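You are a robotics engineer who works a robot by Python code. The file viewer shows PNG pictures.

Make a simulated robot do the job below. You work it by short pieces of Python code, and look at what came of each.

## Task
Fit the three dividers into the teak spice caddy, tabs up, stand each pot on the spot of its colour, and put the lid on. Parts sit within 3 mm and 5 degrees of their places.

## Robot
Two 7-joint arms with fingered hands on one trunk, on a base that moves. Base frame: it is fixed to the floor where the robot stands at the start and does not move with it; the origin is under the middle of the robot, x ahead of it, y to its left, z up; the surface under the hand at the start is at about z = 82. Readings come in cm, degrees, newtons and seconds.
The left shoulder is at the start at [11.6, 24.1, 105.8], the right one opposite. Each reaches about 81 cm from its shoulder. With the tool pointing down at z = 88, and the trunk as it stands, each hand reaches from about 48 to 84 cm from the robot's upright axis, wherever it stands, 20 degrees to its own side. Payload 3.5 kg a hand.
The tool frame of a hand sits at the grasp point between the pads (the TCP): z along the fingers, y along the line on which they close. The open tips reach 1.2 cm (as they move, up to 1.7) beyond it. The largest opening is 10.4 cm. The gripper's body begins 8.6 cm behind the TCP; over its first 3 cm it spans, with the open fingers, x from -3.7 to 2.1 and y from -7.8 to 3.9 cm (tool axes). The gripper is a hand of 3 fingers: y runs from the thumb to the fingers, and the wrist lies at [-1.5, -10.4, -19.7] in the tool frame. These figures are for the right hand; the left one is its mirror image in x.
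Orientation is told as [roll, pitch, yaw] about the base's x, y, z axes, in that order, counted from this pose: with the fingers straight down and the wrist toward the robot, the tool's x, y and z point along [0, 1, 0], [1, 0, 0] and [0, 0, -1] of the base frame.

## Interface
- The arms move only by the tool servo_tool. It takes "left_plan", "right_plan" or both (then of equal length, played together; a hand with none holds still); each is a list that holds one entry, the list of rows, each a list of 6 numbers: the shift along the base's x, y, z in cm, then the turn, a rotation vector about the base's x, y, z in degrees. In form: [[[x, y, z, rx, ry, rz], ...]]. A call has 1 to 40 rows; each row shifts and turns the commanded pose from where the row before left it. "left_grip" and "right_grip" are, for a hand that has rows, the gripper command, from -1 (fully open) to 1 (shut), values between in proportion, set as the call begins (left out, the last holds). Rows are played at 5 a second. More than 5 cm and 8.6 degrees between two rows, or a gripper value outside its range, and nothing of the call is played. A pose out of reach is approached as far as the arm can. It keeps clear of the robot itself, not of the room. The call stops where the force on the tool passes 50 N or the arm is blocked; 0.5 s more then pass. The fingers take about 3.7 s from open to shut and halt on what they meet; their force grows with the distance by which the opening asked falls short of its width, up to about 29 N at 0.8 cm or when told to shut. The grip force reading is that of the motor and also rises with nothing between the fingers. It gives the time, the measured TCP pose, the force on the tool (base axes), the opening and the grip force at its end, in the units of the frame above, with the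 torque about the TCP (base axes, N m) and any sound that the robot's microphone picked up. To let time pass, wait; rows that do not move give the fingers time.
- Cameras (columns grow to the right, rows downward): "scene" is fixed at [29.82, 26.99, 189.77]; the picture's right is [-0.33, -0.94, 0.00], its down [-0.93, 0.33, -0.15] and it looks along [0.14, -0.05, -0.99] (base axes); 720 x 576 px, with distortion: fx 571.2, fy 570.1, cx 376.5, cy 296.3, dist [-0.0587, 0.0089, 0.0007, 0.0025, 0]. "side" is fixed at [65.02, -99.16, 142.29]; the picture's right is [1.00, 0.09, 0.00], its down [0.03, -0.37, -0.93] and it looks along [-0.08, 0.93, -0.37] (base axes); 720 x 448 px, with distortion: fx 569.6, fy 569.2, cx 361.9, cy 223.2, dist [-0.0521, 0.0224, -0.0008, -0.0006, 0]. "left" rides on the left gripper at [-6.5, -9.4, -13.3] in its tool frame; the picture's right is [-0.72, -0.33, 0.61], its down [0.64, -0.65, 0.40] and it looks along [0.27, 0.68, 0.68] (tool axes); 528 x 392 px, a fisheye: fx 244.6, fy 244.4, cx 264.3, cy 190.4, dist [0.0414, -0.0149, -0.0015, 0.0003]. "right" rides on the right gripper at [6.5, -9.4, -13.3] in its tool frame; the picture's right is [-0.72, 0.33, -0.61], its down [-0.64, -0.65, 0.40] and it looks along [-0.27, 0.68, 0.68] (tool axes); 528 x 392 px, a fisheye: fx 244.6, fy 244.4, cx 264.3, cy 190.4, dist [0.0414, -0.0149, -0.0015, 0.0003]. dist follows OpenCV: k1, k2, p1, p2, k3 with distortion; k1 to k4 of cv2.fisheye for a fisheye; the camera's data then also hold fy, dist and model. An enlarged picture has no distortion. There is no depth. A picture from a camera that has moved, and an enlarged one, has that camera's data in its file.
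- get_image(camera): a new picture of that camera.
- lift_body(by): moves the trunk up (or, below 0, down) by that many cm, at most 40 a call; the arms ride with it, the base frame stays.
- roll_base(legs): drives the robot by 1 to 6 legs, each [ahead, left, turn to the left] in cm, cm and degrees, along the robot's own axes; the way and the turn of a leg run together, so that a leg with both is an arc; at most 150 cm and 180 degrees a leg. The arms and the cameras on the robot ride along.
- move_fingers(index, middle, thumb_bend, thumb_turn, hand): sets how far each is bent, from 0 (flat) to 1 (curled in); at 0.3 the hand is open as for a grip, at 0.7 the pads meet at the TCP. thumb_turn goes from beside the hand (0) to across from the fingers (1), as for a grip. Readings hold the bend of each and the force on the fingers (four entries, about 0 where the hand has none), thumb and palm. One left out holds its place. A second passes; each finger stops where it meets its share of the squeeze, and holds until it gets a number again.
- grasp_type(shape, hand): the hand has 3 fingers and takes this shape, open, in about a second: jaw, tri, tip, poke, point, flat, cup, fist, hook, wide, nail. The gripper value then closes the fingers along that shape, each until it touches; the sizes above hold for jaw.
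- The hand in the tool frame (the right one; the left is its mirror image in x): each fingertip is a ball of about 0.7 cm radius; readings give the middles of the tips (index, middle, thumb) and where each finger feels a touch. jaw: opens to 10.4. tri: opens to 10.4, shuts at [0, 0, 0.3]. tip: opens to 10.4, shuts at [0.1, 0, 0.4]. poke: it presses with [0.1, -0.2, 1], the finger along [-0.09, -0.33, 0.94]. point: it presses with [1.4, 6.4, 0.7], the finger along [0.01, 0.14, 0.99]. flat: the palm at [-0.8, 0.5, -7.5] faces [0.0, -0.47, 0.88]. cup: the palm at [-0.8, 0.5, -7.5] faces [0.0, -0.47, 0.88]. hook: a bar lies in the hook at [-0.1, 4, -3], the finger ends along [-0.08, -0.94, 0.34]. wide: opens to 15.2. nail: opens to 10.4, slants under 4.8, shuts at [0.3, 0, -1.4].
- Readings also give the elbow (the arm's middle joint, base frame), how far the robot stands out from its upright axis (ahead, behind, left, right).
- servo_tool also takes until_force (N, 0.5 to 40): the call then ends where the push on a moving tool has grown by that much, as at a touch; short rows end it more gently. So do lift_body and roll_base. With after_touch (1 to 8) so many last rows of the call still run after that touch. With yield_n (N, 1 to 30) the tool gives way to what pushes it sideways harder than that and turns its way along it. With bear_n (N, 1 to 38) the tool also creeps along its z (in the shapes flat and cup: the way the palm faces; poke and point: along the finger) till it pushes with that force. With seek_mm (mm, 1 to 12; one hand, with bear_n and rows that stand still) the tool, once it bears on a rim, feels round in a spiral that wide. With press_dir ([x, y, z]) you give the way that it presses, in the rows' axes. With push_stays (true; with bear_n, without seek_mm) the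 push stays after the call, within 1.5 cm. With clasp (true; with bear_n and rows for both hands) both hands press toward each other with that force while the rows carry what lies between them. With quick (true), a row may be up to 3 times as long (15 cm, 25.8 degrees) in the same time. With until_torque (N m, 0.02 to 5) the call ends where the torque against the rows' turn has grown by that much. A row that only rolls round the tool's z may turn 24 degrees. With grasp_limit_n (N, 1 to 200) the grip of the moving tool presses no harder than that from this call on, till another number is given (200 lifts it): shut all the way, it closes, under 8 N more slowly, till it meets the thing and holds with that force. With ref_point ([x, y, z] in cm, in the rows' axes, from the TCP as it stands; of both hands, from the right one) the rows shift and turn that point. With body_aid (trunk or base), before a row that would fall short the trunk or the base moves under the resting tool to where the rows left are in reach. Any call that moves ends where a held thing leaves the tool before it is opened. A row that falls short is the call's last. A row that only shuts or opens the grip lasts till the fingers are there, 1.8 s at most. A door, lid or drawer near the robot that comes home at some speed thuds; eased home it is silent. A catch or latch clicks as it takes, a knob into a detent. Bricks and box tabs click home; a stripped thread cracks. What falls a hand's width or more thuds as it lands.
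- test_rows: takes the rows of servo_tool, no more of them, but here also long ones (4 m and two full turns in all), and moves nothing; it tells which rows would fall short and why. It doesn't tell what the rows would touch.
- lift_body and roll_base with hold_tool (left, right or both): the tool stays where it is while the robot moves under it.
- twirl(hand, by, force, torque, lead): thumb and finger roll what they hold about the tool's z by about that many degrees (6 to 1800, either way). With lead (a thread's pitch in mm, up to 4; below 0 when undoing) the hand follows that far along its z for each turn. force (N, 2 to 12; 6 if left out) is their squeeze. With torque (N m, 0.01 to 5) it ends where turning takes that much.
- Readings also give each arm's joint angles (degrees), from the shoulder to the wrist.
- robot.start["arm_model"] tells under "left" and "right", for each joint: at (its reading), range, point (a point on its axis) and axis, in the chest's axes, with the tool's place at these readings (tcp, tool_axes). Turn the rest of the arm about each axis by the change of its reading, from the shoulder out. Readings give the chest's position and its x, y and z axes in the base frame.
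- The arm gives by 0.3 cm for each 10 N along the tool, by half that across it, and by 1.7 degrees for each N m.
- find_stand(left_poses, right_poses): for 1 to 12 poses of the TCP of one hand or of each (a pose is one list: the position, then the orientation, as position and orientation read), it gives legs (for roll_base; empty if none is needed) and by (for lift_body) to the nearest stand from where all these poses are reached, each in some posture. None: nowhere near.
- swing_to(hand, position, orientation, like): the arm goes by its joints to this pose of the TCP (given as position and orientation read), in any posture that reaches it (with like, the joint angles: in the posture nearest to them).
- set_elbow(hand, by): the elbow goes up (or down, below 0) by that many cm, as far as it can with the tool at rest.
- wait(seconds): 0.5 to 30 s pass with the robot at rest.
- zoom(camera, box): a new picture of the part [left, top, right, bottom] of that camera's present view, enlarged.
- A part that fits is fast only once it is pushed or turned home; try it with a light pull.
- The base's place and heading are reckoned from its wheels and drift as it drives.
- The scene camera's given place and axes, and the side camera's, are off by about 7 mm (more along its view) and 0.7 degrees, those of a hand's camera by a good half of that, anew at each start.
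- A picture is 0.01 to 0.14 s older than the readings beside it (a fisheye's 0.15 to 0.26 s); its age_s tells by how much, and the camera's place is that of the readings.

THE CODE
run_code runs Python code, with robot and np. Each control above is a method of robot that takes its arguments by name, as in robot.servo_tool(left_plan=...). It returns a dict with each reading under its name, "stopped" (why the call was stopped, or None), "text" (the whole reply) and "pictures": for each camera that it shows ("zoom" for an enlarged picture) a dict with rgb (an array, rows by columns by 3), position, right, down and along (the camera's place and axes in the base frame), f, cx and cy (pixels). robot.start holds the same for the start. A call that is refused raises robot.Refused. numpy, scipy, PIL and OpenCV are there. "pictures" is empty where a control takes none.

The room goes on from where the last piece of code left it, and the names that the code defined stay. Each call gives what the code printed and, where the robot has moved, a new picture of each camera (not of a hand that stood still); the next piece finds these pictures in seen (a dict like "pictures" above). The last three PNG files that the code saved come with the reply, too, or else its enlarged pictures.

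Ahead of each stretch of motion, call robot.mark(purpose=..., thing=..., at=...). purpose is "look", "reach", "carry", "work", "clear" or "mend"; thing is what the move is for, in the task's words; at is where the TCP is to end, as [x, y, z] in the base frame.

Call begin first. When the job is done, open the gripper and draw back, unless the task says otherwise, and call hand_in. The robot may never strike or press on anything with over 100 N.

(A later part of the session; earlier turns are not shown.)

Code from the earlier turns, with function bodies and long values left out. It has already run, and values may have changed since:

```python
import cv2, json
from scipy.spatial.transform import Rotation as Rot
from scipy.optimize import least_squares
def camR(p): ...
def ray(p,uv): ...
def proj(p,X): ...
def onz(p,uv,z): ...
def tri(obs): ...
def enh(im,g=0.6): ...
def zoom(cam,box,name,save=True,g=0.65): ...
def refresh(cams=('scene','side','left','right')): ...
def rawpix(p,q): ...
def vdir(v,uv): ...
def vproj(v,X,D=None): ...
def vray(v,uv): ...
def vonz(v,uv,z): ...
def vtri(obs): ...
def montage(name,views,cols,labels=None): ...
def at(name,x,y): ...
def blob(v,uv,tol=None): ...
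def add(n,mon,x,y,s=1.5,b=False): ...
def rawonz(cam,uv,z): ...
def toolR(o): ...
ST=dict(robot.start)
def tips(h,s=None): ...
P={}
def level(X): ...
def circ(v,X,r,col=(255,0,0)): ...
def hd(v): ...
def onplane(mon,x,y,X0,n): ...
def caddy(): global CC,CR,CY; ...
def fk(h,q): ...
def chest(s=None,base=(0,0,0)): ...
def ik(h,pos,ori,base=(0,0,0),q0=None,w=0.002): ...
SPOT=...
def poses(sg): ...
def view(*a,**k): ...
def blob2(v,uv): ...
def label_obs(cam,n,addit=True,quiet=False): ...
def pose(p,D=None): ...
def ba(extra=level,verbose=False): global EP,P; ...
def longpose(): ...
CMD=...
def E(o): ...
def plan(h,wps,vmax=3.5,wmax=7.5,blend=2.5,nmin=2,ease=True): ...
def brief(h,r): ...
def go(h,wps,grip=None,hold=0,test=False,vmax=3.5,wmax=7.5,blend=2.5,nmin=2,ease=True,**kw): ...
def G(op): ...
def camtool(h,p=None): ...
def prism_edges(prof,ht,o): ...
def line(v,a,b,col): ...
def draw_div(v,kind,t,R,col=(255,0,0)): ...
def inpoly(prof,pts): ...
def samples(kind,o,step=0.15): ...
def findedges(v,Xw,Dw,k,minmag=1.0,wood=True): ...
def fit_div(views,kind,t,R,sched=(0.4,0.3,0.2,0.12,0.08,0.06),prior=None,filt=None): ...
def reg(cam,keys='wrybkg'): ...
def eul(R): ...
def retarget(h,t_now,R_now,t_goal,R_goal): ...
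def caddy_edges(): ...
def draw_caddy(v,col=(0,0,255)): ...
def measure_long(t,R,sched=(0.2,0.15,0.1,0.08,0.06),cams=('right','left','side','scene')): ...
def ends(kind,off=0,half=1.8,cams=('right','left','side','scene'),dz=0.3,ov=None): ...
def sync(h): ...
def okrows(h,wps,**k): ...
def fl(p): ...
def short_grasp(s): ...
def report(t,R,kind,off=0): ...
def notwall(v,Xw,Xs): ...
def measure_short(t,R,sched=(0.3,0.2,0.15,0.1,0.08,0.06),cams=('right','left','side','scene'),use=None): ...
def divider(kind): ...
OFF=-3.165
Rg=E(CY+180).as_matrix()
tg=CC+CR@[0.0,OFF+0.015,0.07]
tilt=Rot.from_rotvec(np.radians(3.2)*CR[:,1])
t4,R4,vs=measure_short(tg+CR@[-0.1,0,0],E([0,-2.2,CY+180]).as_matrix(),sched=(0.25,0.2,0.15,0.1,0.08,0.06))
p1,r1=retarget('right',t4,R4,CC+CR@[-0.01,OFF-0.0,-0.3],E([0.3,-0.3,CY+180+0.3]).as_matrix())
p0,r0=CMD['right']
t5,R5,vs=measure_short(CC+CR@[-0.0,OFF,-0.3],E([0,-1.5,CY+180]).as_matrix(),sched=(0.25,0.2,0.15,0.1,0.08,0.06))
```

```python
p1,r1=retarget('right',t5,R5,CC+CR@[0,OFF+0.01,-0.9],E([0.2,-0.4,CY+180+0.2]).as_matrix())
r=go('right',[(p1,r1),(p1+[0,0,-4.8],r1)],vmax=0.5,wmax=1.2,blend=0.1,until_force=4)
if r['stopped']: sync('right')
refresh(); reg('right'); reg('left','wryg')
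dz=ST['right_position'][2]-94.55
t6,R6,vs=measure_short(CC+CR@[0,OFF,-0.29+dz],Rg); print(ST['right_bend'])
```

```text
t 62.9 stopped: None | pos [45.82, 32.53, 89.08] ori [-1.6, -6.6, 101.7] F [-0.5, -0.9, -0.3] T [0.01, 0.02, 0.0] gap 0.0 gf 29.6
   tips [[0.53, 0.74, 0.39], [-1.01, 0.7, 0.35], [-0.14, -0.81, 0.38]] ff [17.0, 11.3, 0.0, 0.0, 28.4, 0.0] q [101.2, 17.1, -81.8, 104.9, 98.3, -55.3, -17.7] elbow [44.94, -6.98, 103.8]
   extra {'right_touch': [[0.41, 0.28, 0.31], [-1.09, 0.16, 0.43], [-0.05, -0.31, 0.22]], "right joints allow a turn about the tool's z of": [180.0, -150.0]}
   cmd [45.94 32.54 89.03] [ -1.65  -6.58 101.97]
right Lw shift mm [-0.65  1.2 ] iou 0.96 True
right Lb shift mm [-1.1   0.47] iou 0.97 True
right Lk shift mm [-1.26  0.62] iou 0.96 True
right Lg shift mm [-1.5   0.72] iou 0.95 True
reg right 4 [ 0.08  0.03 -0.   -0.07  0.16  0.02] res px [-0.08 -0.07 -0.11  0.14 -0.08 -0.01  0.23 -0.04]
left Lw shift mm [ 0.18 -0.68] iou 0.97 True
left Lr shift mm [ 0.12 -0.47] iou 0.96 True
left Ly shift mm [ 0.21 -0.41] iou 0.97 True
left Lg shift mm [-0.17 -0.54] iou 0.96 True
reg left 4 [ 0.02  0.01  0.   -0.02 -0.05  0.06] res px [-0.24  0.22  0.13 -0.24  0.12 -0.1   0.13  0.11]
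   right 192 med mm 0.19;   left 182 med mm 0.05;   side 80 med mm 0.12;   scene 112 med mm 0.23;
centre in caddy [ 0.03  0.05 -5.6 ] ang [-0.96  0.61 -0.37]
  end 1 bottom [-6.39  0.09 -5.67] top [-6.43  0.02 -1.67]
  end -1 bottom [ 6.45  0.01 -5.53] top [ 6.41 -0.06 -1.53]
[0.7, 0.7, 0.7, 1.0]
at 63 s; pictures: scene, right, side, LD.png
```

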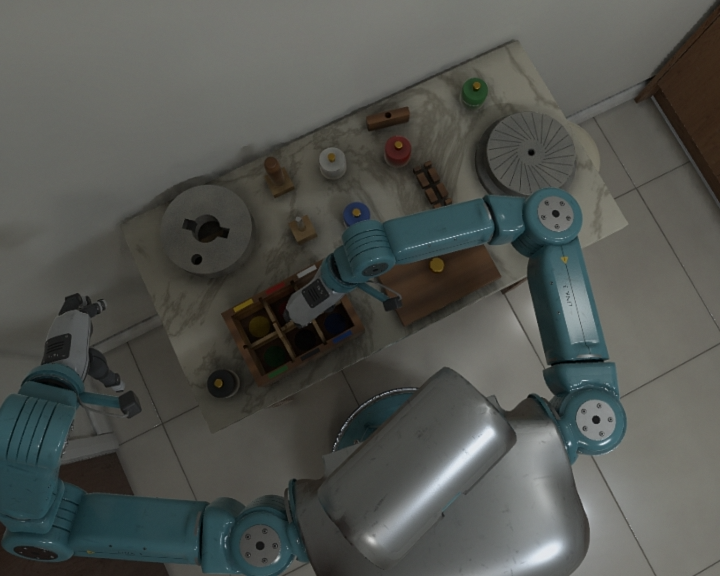

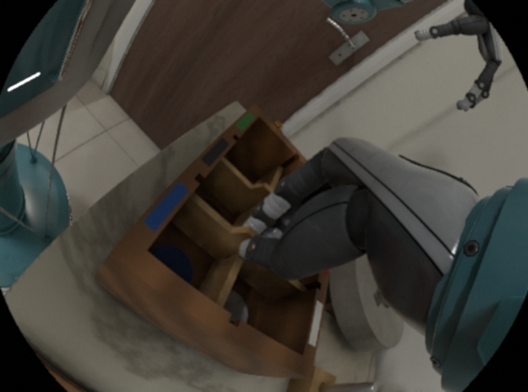

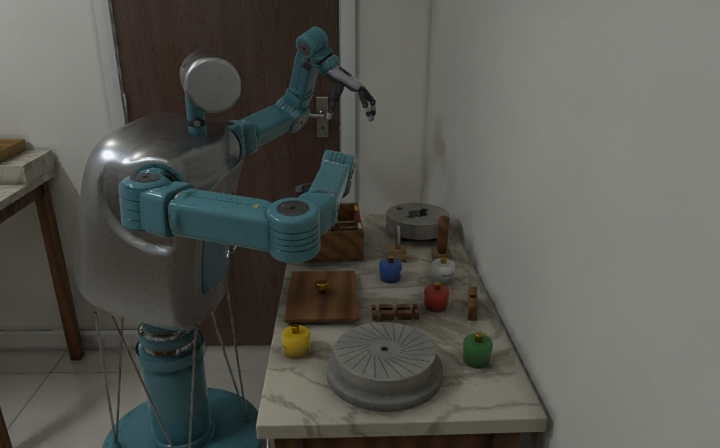

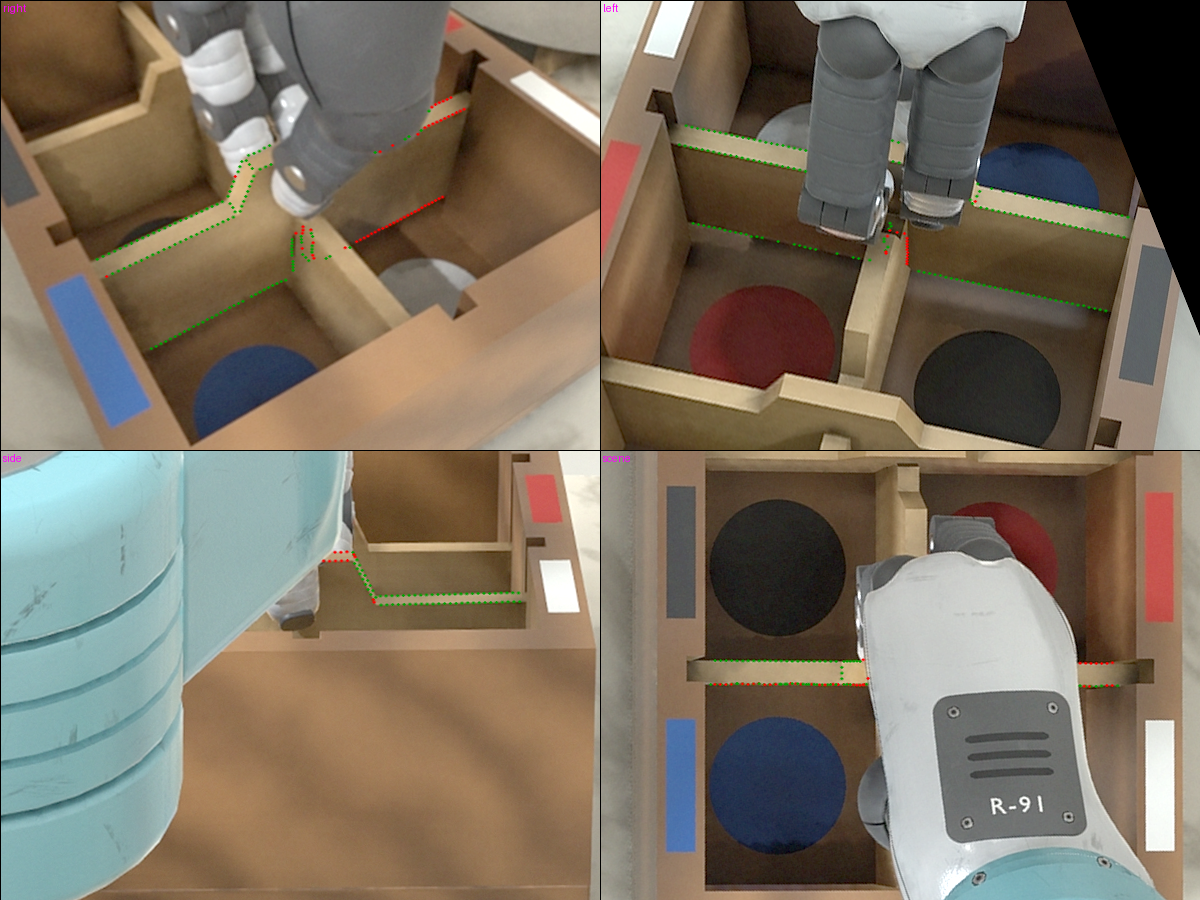

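```python
robot.mark(purpose='clear',thing='second short divider',at=fl(CMD['right'][0]))
r=robot.move_fingers(index=0.678,middle=0.675,thumb_bend=0.65,hand='right'); ST.update(r); brief('right',r); print(ST['right_bend'])
refresh(); reg('right'); reg('left','wryg')
t7,R7,vs=measure_short(CC+CR@[0,OFF,-6.6],Rg)
vs=[view('side',P['K'+k]-[0,0,2.8],4.2,500) for k in('red','green')]+[view('scene',P['K'+k]-[0,0,2],4.2,500) for k in('red','black')]
montage('PT',vs,2)
for k in SPOT: print(k,P['K'+k])
```

```text
t 64.2 stopped: None | pos [45.83, 32.54, 89.09] ori [-1.7, -6.6, 101.7] F [0.4, -0.7, 0.2] T [0.01, 0.0, -0.03] gap 1.17 gf 0.2
   tips [[0.45, 1.02, 0.47], [-1.1, 0.99, 0.35], [-0.5, -1.31, 0.3]] ff [0.0, 0.1, 0.1, 0.1, 0.0, 0.0] q [101.2, 17.1, -81.8, 104.9, 98.3, -55.3, -17.7] elbow [44.94, -6.98, 103.8]
   extra {'left_mean force': [-0.34, -0.19, 0.05], 'right_mean force': [0.04, -0.51, 0.58]}
[0.67, 0.67, 0.66, 1.0]
right Lw shift mm [0.35 0.79] iou 0.97 True
right Lb shift mm [-0.74  0.8 ] iou 0.97 True
right Lk shift mm [-0.89  0.61] iou 0.96 True
right Lg shift mm [-0.96  0.45] iou 0.95 True
reg right 4 [ 0.06 -0.01  0.09 -0.05  0.07 -0.02] res px [-0.07 -0.05 -0.13  0.04  0.09 -0.03  0.08  0.05]
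left Lw shift mm [ 0.26 -0.89] iou 0.94 True
left Lr shift mm [ 0.23 -0.69] iou 0.96 True
left Ly shift mm [ 0.38 -0.65] iou 0.97 True
left Lg shift mm [-0.29 -0.78] iou 0.96 True
reg left 4 [ 0.    0.03 -0.01 -0.03 -0.06  0.06] res px [-0.24  0.2   0.14 -0.26  0.11 -0.06  0.13  0.12]
   right 169 med mm 0.13;   left 148 med mm 0.07;   side 24 med mm 0.03;   scene 98 med mm 0.12;
centre in caddy [ 0.03  0.08 -6.57] ang [-1.35  0.12  0.03]
  end 1 bottom [-6.39  0.08 -6.59] top [-6.4  -0.02 -2.59]
  end -1 bottom [ 6.45  0.09 -6.56] top [ 6.44 -0.01 -2.56]
white [73.3  19.44 87.59]
red [71.38  6.69 87.59]
yellow [ 45.64 -12.09  87.59]
blue [61.42 18.56 87.58]
black [39.87 51.81 87.58]
green [ 78.   -11.82  87.58]
at 64 s; pictures: scene, right, side, LD.png, PT.png
```

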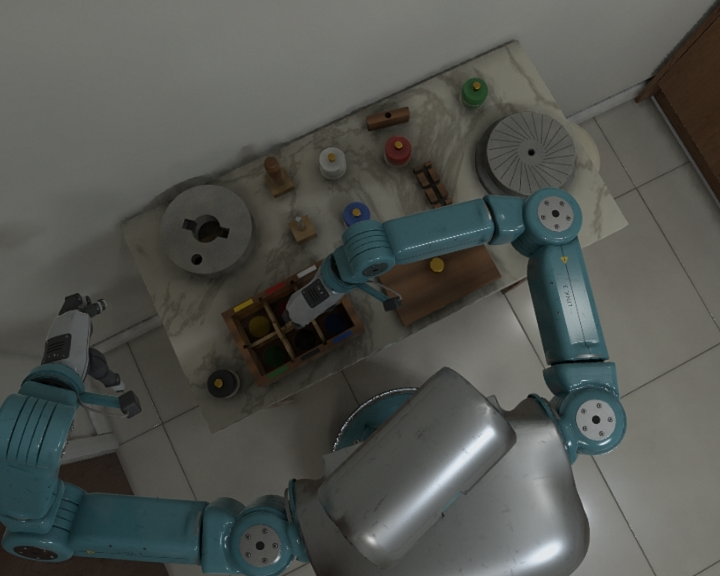

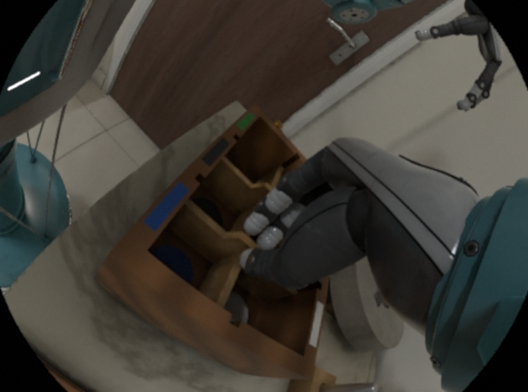

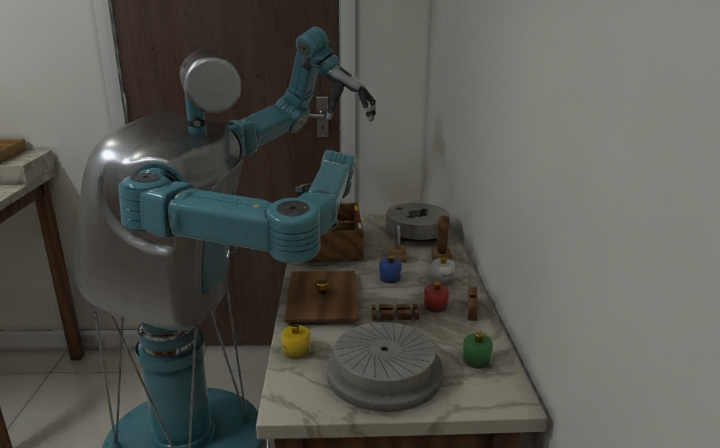

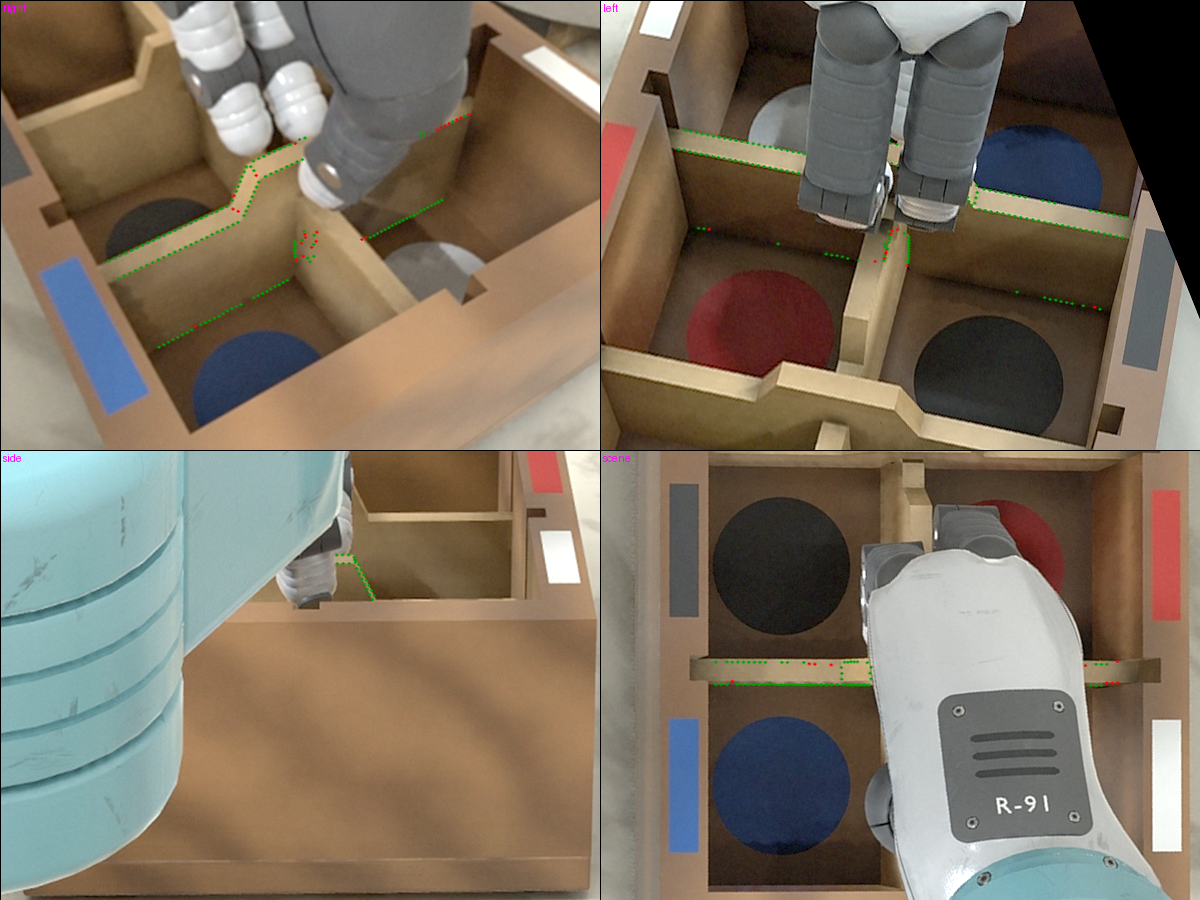

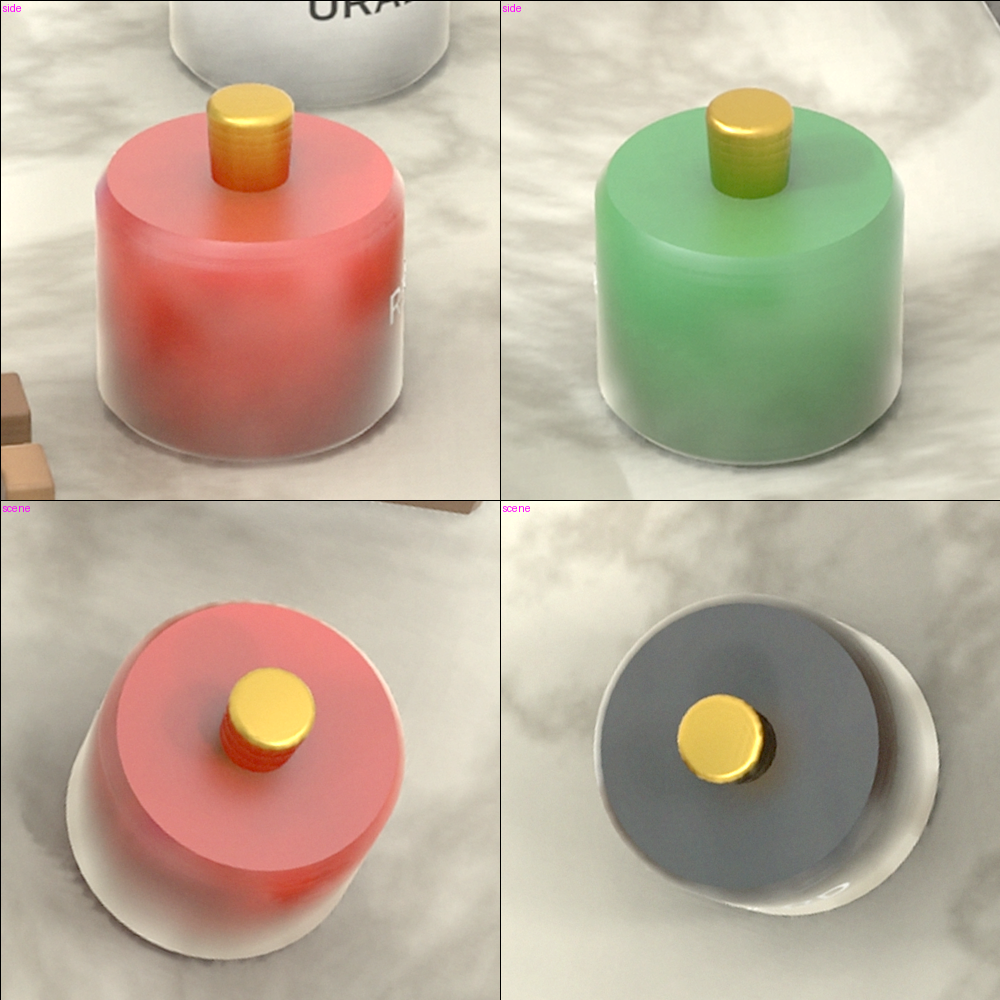

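```python
K=P['Kblue']; p0,r0=CMD['right']; YAW=CY+45
wps=[([p0[0],p0[1],95.0],r0),([K[0],K[1],95.0],E(YAW))]
okrows('right',wps)
robot.mark(purpose='reach',thing='blue pot',at=fl([K[0],K[1],87.45]))
r=go('right',wps,blend=3)
r=robot.grasp_type(shape='tip',hand='right'); ST.update(r); brief('right',r); print(ST['right_bend'])
r=go('right',[([K[0],K[1],89.6],E(YAW))],grip=G(2.6),vmax=0.55)
refresh()
T=np.array(ST['right_position']); X=T+[0,0,0.5]
vs=[view('side',X,7,520),view('right',X-[0,0,1],8,520),view('left',X,7,520),view('scene',CC,12,520)]
for v in vs[:3]:
    for t_ in tips('right'): circ(v,t_,0.7)
draw_caddy(vs[3])
montage('H',vs,2); print(ST['right_bend'])
```

```text
t 66.8 stopped: None | pos [61.28, 18.51, 95.11] ori [0.1, 0.1, 54.2] F [0.4, -0.4, -0.1] T [0.0, -0.01, -0.03] gap 1.13 gf 0.0
   tips [[0.63, 1.02, 0.42], [-1.03, 1.07, 0.48], [-0.5, -1.31, 0.3]] ff [0.0, 0.0, 0.0, 0.1, 0.0, 0.1] q [113.3, 31.7, -83.9, 95.9, 90.6, -63.1, 11.9] elbow [42.08, -14.22, 109.58]
   extra {"right joints allow a turn about the tool's z of": [160.0, -90.0]}
   cmd [61.42 18.56 95.  ] [ 0.   0.  54.4]
t 67.7 stopped: None | pos [61.24, 18.54, 95.13] ori [0.1, 0.0, 54.3] F [0.2, -0.6, -0.2] T [0.03, -0.01, 0.03] gap 9.46 gf 0.1
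   tips [[0.15, 5.52, 0.37], [-0.86, -0.4, -4.62], [0.02, -5.76, 0.16]] ff [0.1, 0.0, 0.0, 0.0, 0.1, 0.1] q [113.3, 31.7, -83.9, 95.9, 90.5, -63.1, 11.9] elbow [42.08, -14.22, 109.58]
[0.32, 0.93, 0.34, 0.98]
t 70.7 stopped: None | pos [61.41, 18.49, 89.67] ori [0.1, 0.1, 54.3] F [-0.3, 0.9, 0.7] T [0.0, -0.01, -0.01] gap 2.72 gf 0.1
   tips [[0.01, 1.92, 0.44], [-0.78, -0.43, -4.75], [0.01, -2.12, 0.3]] ff [0.0, 0.0, 0.1, 0.0, 0.0, 0.0] q [109.0, 32.8, -87.5, 98.1, 85.7, -57.6, 13.0] elbow [42.19, -14.86, 107.48]
   extra {"right joints allow a turn about the tool's z of": [170.0, -100.0]}
   cmd [61.42 18.56 89.6 ] [ 0.   0.  54.4]
[0.6, 0.93, 0.6, 1.0]
at 71 s; pictures: scene, right, side, H.png
```

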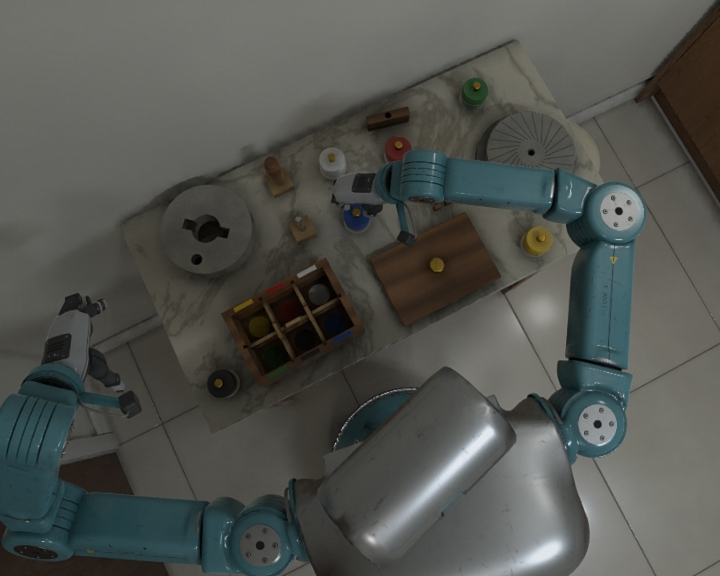

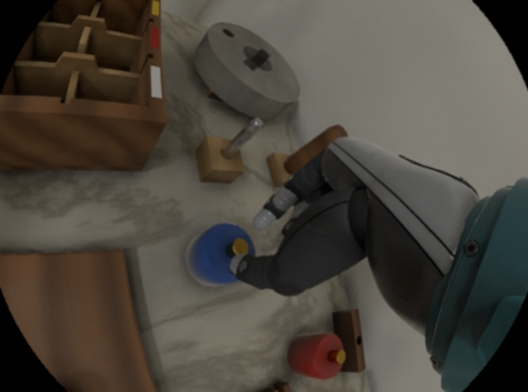

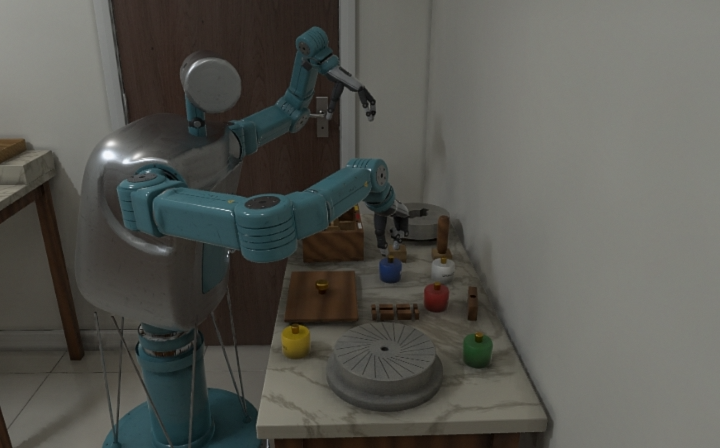

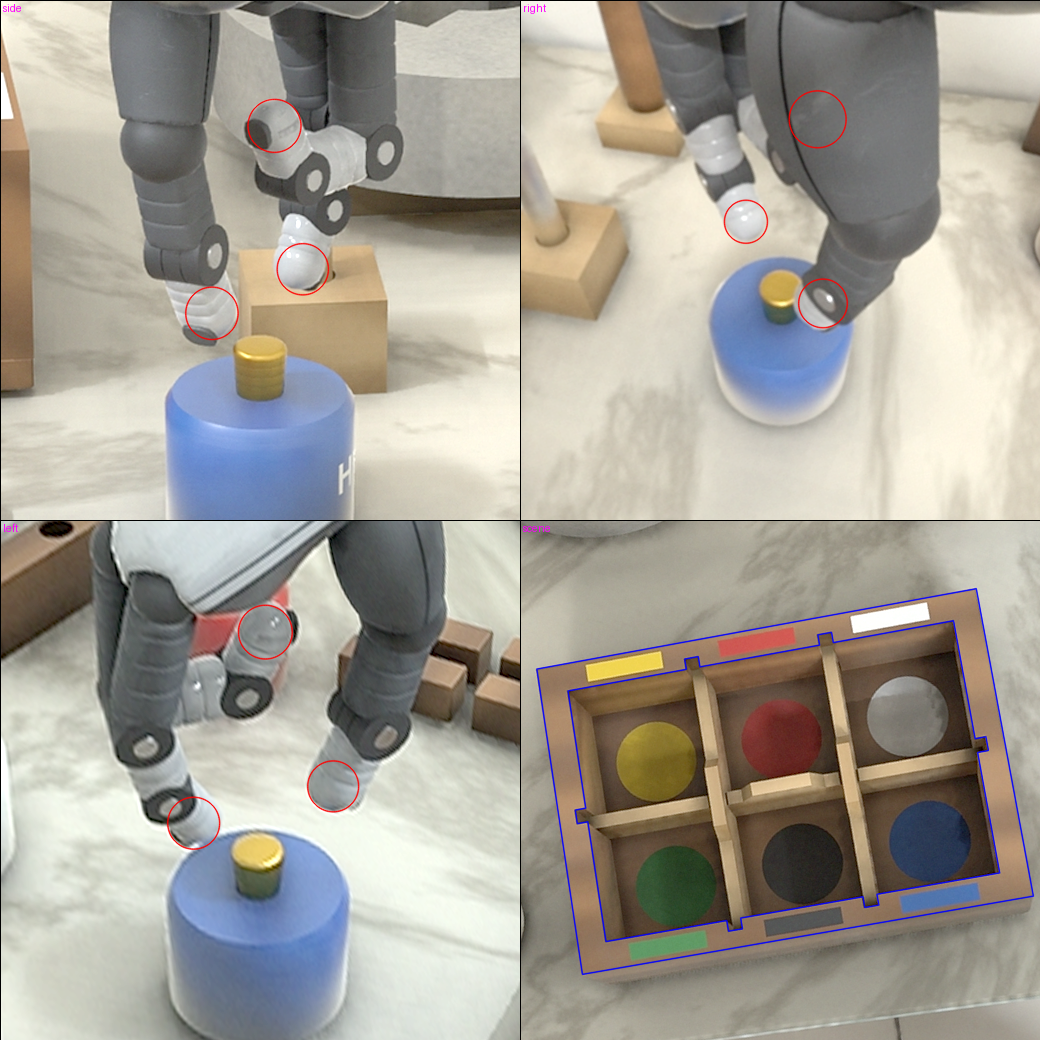

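```python
PD=dict(rt=2.36,ht=4.2,rb=2.575,rk=0.72,hk=5.45,hb=0.4)
def pot_samples(o,D=None):
    D=D or PD; X=[];Dv=[];Kd=[]; a0=np.arctan2(o[1],o[0]); dist=np.hypot(o[0],o[1])
    def arc(r,z,angs,k):
        for a in angs: X.append([r*np.cos(a+a0),r*np.sin(a+a0),z]); Dv.append([-np.sin(a+a0),np.cos(a+a0),0]); Kd.append(k)
    arc(D['rt'],D['ht'],np.linspace(-np.pi,np.pi,90,endpoint=False),0)
    arc(D['rk']-0.01,D['hk'],np.pi+np.linspace(-1.5,1.5,14),1)
    if dist>4:
        b=np.arccos(2.575/dist)
        for s in(1,-1):
            for z in np.linspace(.6,3.6,16): X.append([D['rb']*np.cos(a0+s*b),D['rb']*np.sin(a0+s*b),z]); Dv.append([0,0,1]); Kd.append(2)
        arc(D['rb'],D['hb'],np.linspace(-b,b,36),3)
    return np.array(X),np.array(Dv,float),np.array(Kd)
def fit_pot(views,t,R=None,tilt=True,dims=False,sched=(0.3,0.2,0.12,0.08,0.06),filt=None,zprior=None):
    t=np.array(t,float); R=np.eye(3) if R is None else np.array(R); D=dict(PD); ks=list(D)
    for rad in sched:
        M=[]
        for v in views:
            o=pose(v)[0]; oo=(o-t)@R; Xs,Ds,Kd=pot_samples(oo,D); ppc=v['f']/np.linalg.norm(t+3*R[:,2]-o)
            q,nn,ok=findedges(v,t+Xs@R.T,Ds@R.T,max(2.5,rad*ppc),minmag=0.8,wood=False)
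            if filt: ok&=filt(v,t+Xs@R.T,Xs)
            M.append((v,oo,ok,q[ok],nn[ok],ppc))
        def f(x):
            Rn=cv2.Rodrigues(np.radians(np.r_[x[3:5],0]))[0]@R; tn=t+x[:3]; Dn={k:D[k]+x[5+i] for i,k in enumerate(ks)} if dims else D
            r=[((np.atleast_2d(vproj(v,tn+pot_samples(oo,Dn)[0][ok]@Rn.T))-q)*nn).sum(1)/ppc for v,oo,ok,q,nn,ppc in M if ok.any()]
            return np.r_[np.concatenate(r),x*2e-3,np.repeat((tn[2]-zprior)*0.05,60) if zprior else []]
        n=11 if dims else 5; idx=[i for i in range(n) if tilt or i not in(3,4)]
        def g(y):
            x=np.zeros(n); x[idx]=y; return f(x)
        s=least_squares(g,np.zeros(len(idx)),loss='cauchy',f_scale=max(0.015,rad/6),max_nfev=20); x=np.zeros(n); x[idx]=s.x
        R=cv2.Rodrigues(np.radians(np.r_[x[3:5],0]))[0]@R; t=t+x[:3]
        if dims: D={k:D[k]+x[5+i] for i,k in enumerate(ks)}
    for v,oo,ok,q,nn,ppc in M:
        if not ok.any(): continue
        e=((np.atleast_2d(vproj(v,t+pot_samples(oo,D)[0][ok]@R.T))-q)*nn).sum(1)/ppc
        print('  ',v['cam'],len(e),'inl',int((abs(e)<.03).sum()),end=';')
        for p,ee in zip(q,e): cv2.circle(v['disp'],(int(p[0]*16),int(p[1]*16)),18,(0,220,0) if abs(ee)<0.03 else (255,0,255),-1,cv2.LINE_AA,4)
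    print()
    if dims: print(D); return t,R,D
    return t,R
reg('left','wryg')
t0=P['Kblue']-[0,0,5.55]
vs=[view(c_,t0+[0,0,3.5],4.8,520) for c_ in('side','left','scene','right')]
tp,Rp,D=fit_pot(vs[:3],t0,tilt=False,dims=True,sched=(0.12,0.1,0.08,0.06),zprior=82.03); print(tp); PD.update(D)
tr,_=fit_pot(vs[3:],tp,tilt=False,sched=(0.15,0.1,0.08,0.06)); print('right only',tr)
T=np.array(ST['right_position']); Rt=toolR(ST['right_orientation']); print('knob top in tool',(tr+[0,0,5.55]-T)@Rt,camtool('right')[0])
montage('PT',vs,2)
print(vtri([at('H',300,268),at('H',195,823)]),vtri([at('H',208,313),at('H',333,786)]),tips('right'))
```

```text
left Lw shift mm [ 0.16 -0.54] iou 0.97 True
left Lr shift mm [ 0.23 -0.52] iou 0.98 True
left Ly shift mm [ 0.28 -0.42] iou 0.96 True
left Lg shift mm [-0.12 -0.51] iou 0.97 True
reg left 4 [-0.    0.02  0.01 -0.02 -0.02  0.03] res px [-0.01 -0.02 -0.04  0.06  0.06 -0.06  0.02  0.02]
   side 162 inl 138;   left 166 inl 109;   scene 159 inl 142;
{'rt': np.float64(2.4009214231670697), 'ht': np.float64(4.2237893383206275), 'rb': np.float64(2.5964035993150527), 'rk': np.float64(0.7075040085086773), 'hk': np.float64(5.574272845580263), 'hb': np.float64(0.3245923029621571)}
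[61.42 18.56 82.03]
   right 163 inl 154;
right only [61.64 18.53 81.89]
knob top in tool [-0.17  0.17  2.23] [  6.49  -9.47 -13.27]
(array([62.45, 20.11, 89.22]), array([0.01, 0.01])) (array([60.1 , 16.85, 89.35]), array([0.03, 0.03])) [[62.52 20.05 89.23]
 [61.8  17.69 94.42]
 [60.16 16.77 89.37]]
at 71 s; pictures: PT.png
```

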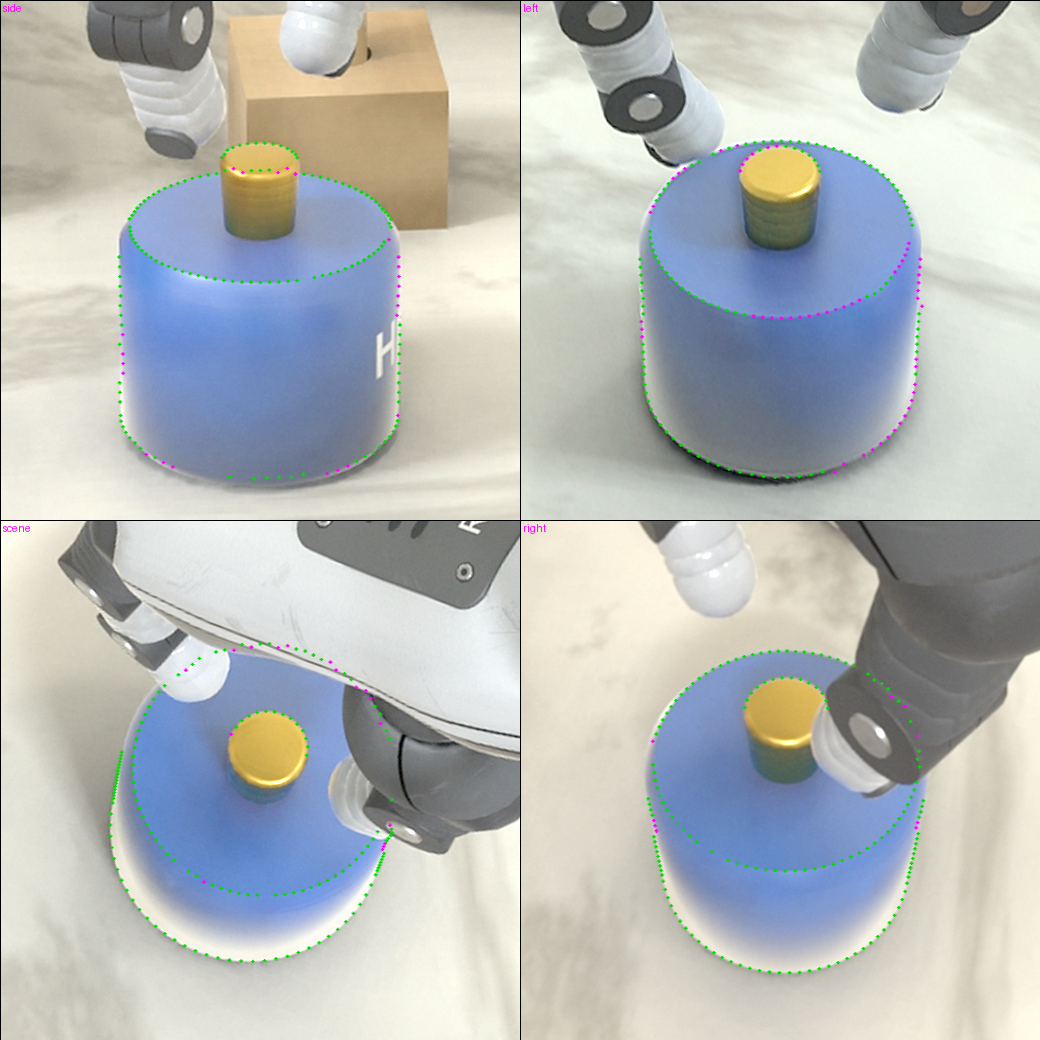

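```python
PD.update(rt=2.4,ht=4.21,rb=2.6,rk=0.71,hk=5.57,hb=0.33)
r=go('right',[([K[0]+0.2,K[1]+0.07,87.42],E([0,-3,YAW]))],vmax=1.0)
r=go('right',None,grip=1,hold=2,grasp_limit_n=12)
refresh(); reg('left','wryg')
vs=[view(c_,t0+[0,0,3.5],4.8,520) for c_ in('side','left','scene','right')]
t1,R1=fit_pot(vs[:3],tp,sched=(0.2,0.12,0.1,0.08,0.06)); print(t1,eul(R1))
tr,Rr=fit_pot(vs[3:],t1,R1,sched=(0.25,0.15,0.1,0.08,0.06)); print('right only',tr,eul(Rr))
T=np.array(ST['right_position']); Rt=toolR(ST['right_orientation']); print('knob top in tool',(tr+Rr@[0,0,5.55]-T)@Rt,camtool('right')[0])
montage('PT',vs,2)
```

```text
t 71.8 stopped: None | pos [61.68, 18.6, 87.48] ori [-0.1, -2.7, 54.3] F [-0.3, -0.1, 0.8] T [0.01, 0.02, -0.01] gap 2.68 gf 0.0
   tips [[0.01, 1.92, 0.44], [-0.78, -0.43, -4.75], [0.01, -2.12, 0.3]] ff [0.1, 0.0, 0.1, 0.1, 1.0, 0.1] q [106.3, 34.3, -89.4, 99.8, 81.7, -52.0, 14.0] elbow [41.81, -15.63, 106.1]
   extra {'right_touch': [None, None, [0.4, -2.4, 1.23]], "right joints allow a turn about the tool's z of": [180.0, -100.0]}
   cmd [61.62 18.63 87.42] [ 0.  -3.  54.4]
t 73.5 stopped: None | pos [61.68, 18.62, 87.48] ori [-0.1, -2.8, 54.3] F [0.7, 0.2, -0.6] T [0.04, 0.01, -0.03] gap 0.95 gf 5.0
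   tips [[0.22, 1.07, 0.42], [-0.95, -0.36, -5.3], [0.01, -1.29, 0.3]] ff [10.1, 0.0, 0.1, 0.0, 10.3, 0.1] q [106.3, 34.3, -89.4, 99.8, 81.7, -52.0, 14.1] elbow [41.81, -15.63, 106.1]
   extra {'left_mean force': [0.1, -0.09, -0.03], 'right_mean force': [0.0, -0.17, 0.16], 'right_touch': [[0.12, 0.68, 0.32], None, [-0.08, -0.82, 0.3]], "right joints allow a turn about the tool's z of": [180.0, -100.0]}
   cmd [61.62 18.63 87.42] [ 0.  -3.  54.4]
left Lw shift mm [ 0.13 -0.56] iou 0.97 True
left Lr shift mm [ 0.19 -0.54] iou 0.97 True
left Ly shift mm [ 0.22 -0.41] iou 0.97 True
left Lg shift mm [-0.15 -0.49] iou 0.96 True
reg left 4 [ 0.    0.02  0.01 -0.02 -0.02  0.03] res px [-0.03 -0.01 -0.07  0.08  0.1  -0.1   0.05  0.03]
   side 148 inl 112;   left 161 inl 103;   scene 129 inl 123;
[61.49 18.69 82.05] [ 0.19 -0.02 -0.  ]
   right 155 inl 137;
right only [61.56 18.75 81.97] [-0.06  0.33 -0.  ]
knob top in tool [ 0.15  0.06 -0.04] [  6.65  -9.49 -13.31]
at 74 s; pictures: scene, right, side, PT.png
```

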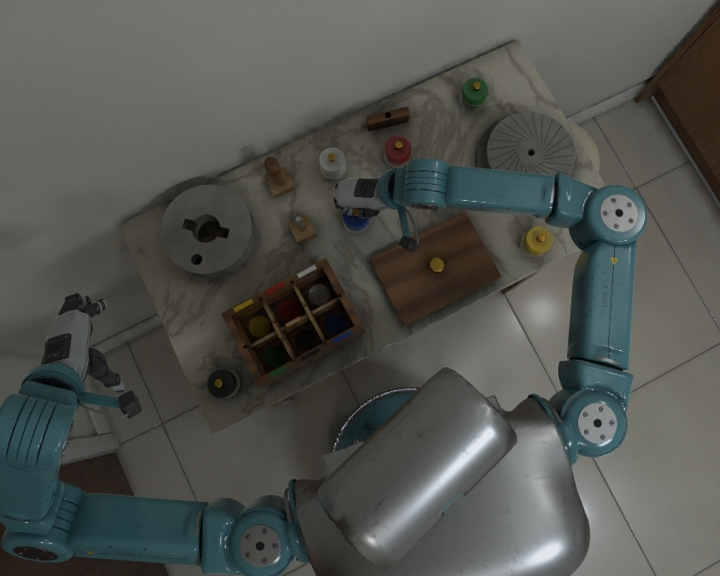

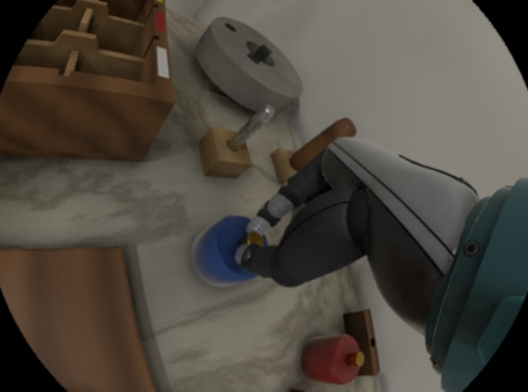

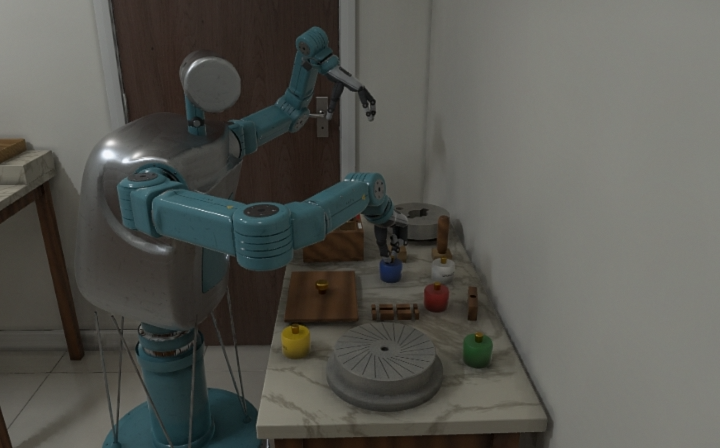

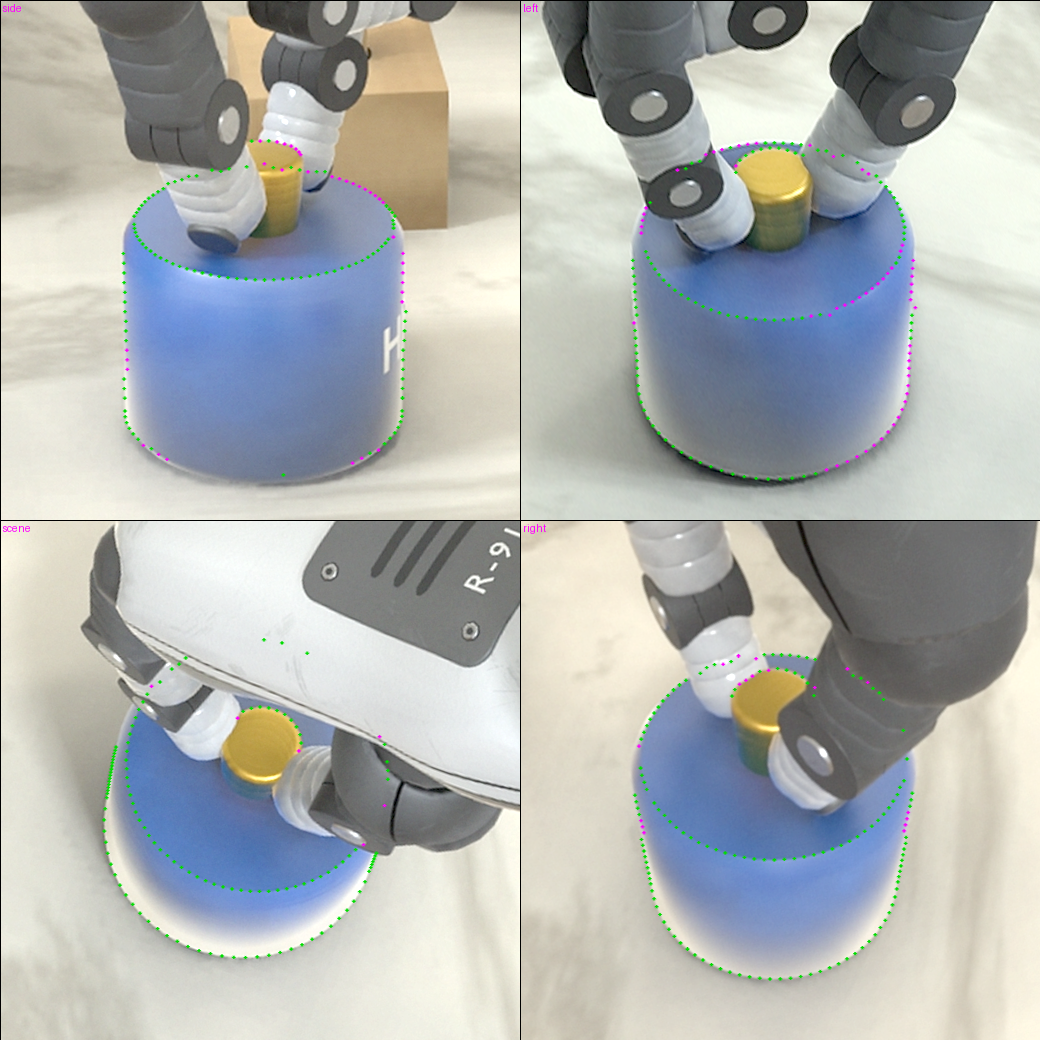

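```python
SPOT={k:CC+CR@np.array([a*3.14,b*6.31,0]) for k,(a,b) in dict(white=(1,-1),red=(1,0),yellow=(1,1),blue=(-1,-1),black=(-1,0),green=(-1,1)).items()}
def inbox(v,Xw,Xs):
    o=(pose(v)[0]-CC)@CR; X=(Xw-CC)@CR; Y=X+(o-X)*(np.maximum(-X[:,2],0)/(o[2]-X[:,2]))[:,None]
    return (X[:,2]>0)|((np.abs(Y[:,0])<5.8)&(np.abs(Y[:,1])<9.0)&(X[:,2]>-2.7))
def measure_pot(k,t,R=None,cams=('side','left','scene','right'),use=None,**kw):
    refresh()
    if 'right' in cams: reg('right')
    if 'left' in cams: reg('left')
    vs=[view(c_,t+[0,0,3.0],5.5,520) for c_ in cams]
    t,R=fit_pot([v for v in vs if use is None or v['cam'] in use],t,R,filt=inbox,**kw); montage('PT',vs,2)
    print(k,'bottom off',(t-SPOT[k])@CR,'knob off',(t+5.1*R[:,2]-SPOT[k])@CR,'tilt',np.degrees(R[:,2]@CR)[:2]); return t,R,vs
_lo=label_obs
import io,contextlib
def label_obs(cam,n,addit=True,quiet=False):
    if not quiet: return _lo(cam,n,addit,quiet)
    with contextlib.redirect_stdout(io.StringIO()): return _lo(cam,n,addit,quiet)
def carry_pot(h,k,t1,yaw,via=(),zt=96.9,vmax=3.0):
    p0,r0=CMD[h]; dy=yaw-r0.as_euler('xyz',degrees=True)[2]; tg=SPOT[k]+[0,0,0.4]
    p,rr=retarget(h,t1,np.eye(3),tg,E(dy).as_matrix())
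    wps=[([p0[0],p0[1],zt],r0)]+list(via)+[([p[0],p[1],97.4],rr),(p,rr)]
    okrows(h,wps,vmax=vmax)
    robot.mark(purpose='carry',thing=k+' pot',at=fl([p[0],p[1],88.8]))
    go(h,wps,hold=2,vmax=vmax); return tg
tg=carry_pot('right','blue',t1,YAW)
t2,R2,vs=measure_pot('blue',tg)
```

```text
t 76.5 stopped: None | pos [43.67, 29.03, 95.45] ori [-0.1, -2.8, 54.3] F [0.6, -1.0, -0.1] T [-0.01, -0.01, 0.0] gap 0.92 gf 11.8
   tips [[0.07, 1.11, 0.44], [-0.84, -0.21, -5.88], [0.07, -1.27, 0.33]] ff [11.5, 0.0, 0.1, 0.1, 11.3, 0.0] q [121.9, 20.0, -85.0, 126.2, 74.9, -66.5, 59.7] elbow [43.52, -8.71, 113.93]
   extra {'left_mean force': [0.06, 0.49, 0.02], 'right_mean force': [-0.03, 0.18, -0.53], 'right_touch': [[-0.03, 0.53, 0.33], None, [0.0, -0.84, 0.34]], "right joints allow a turn about the tool's z of": [150.0, -200.0]}
   cmd [43.76 28.96 95.71] [ 0.  -3.  54.4]
reg right 4 [ 0.03 -0.    0.02 -0.11  0.12  0.04] res px [ 0.17 -0.03 -0.06 -0.02 -0.07 -0.13 -0.07  0.16]
reg left 4 [ 0.02  0.02  0.02 -0.02 -0.04  0.05] res px [-0.11  0.1   0.06 -0.09  0.09 -0.05  0.04  0.07]
   side 157 inl 133;   left 141 inl 123;   scene 96 inl 88;   right 156 inl 140;
blue bottom off [-0.02 -0.05  0.19] knob off [-0.    0.    5.29] tilt [0.2  0.58]
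at 77 s; pictures: scene, right, side, PT.png
```

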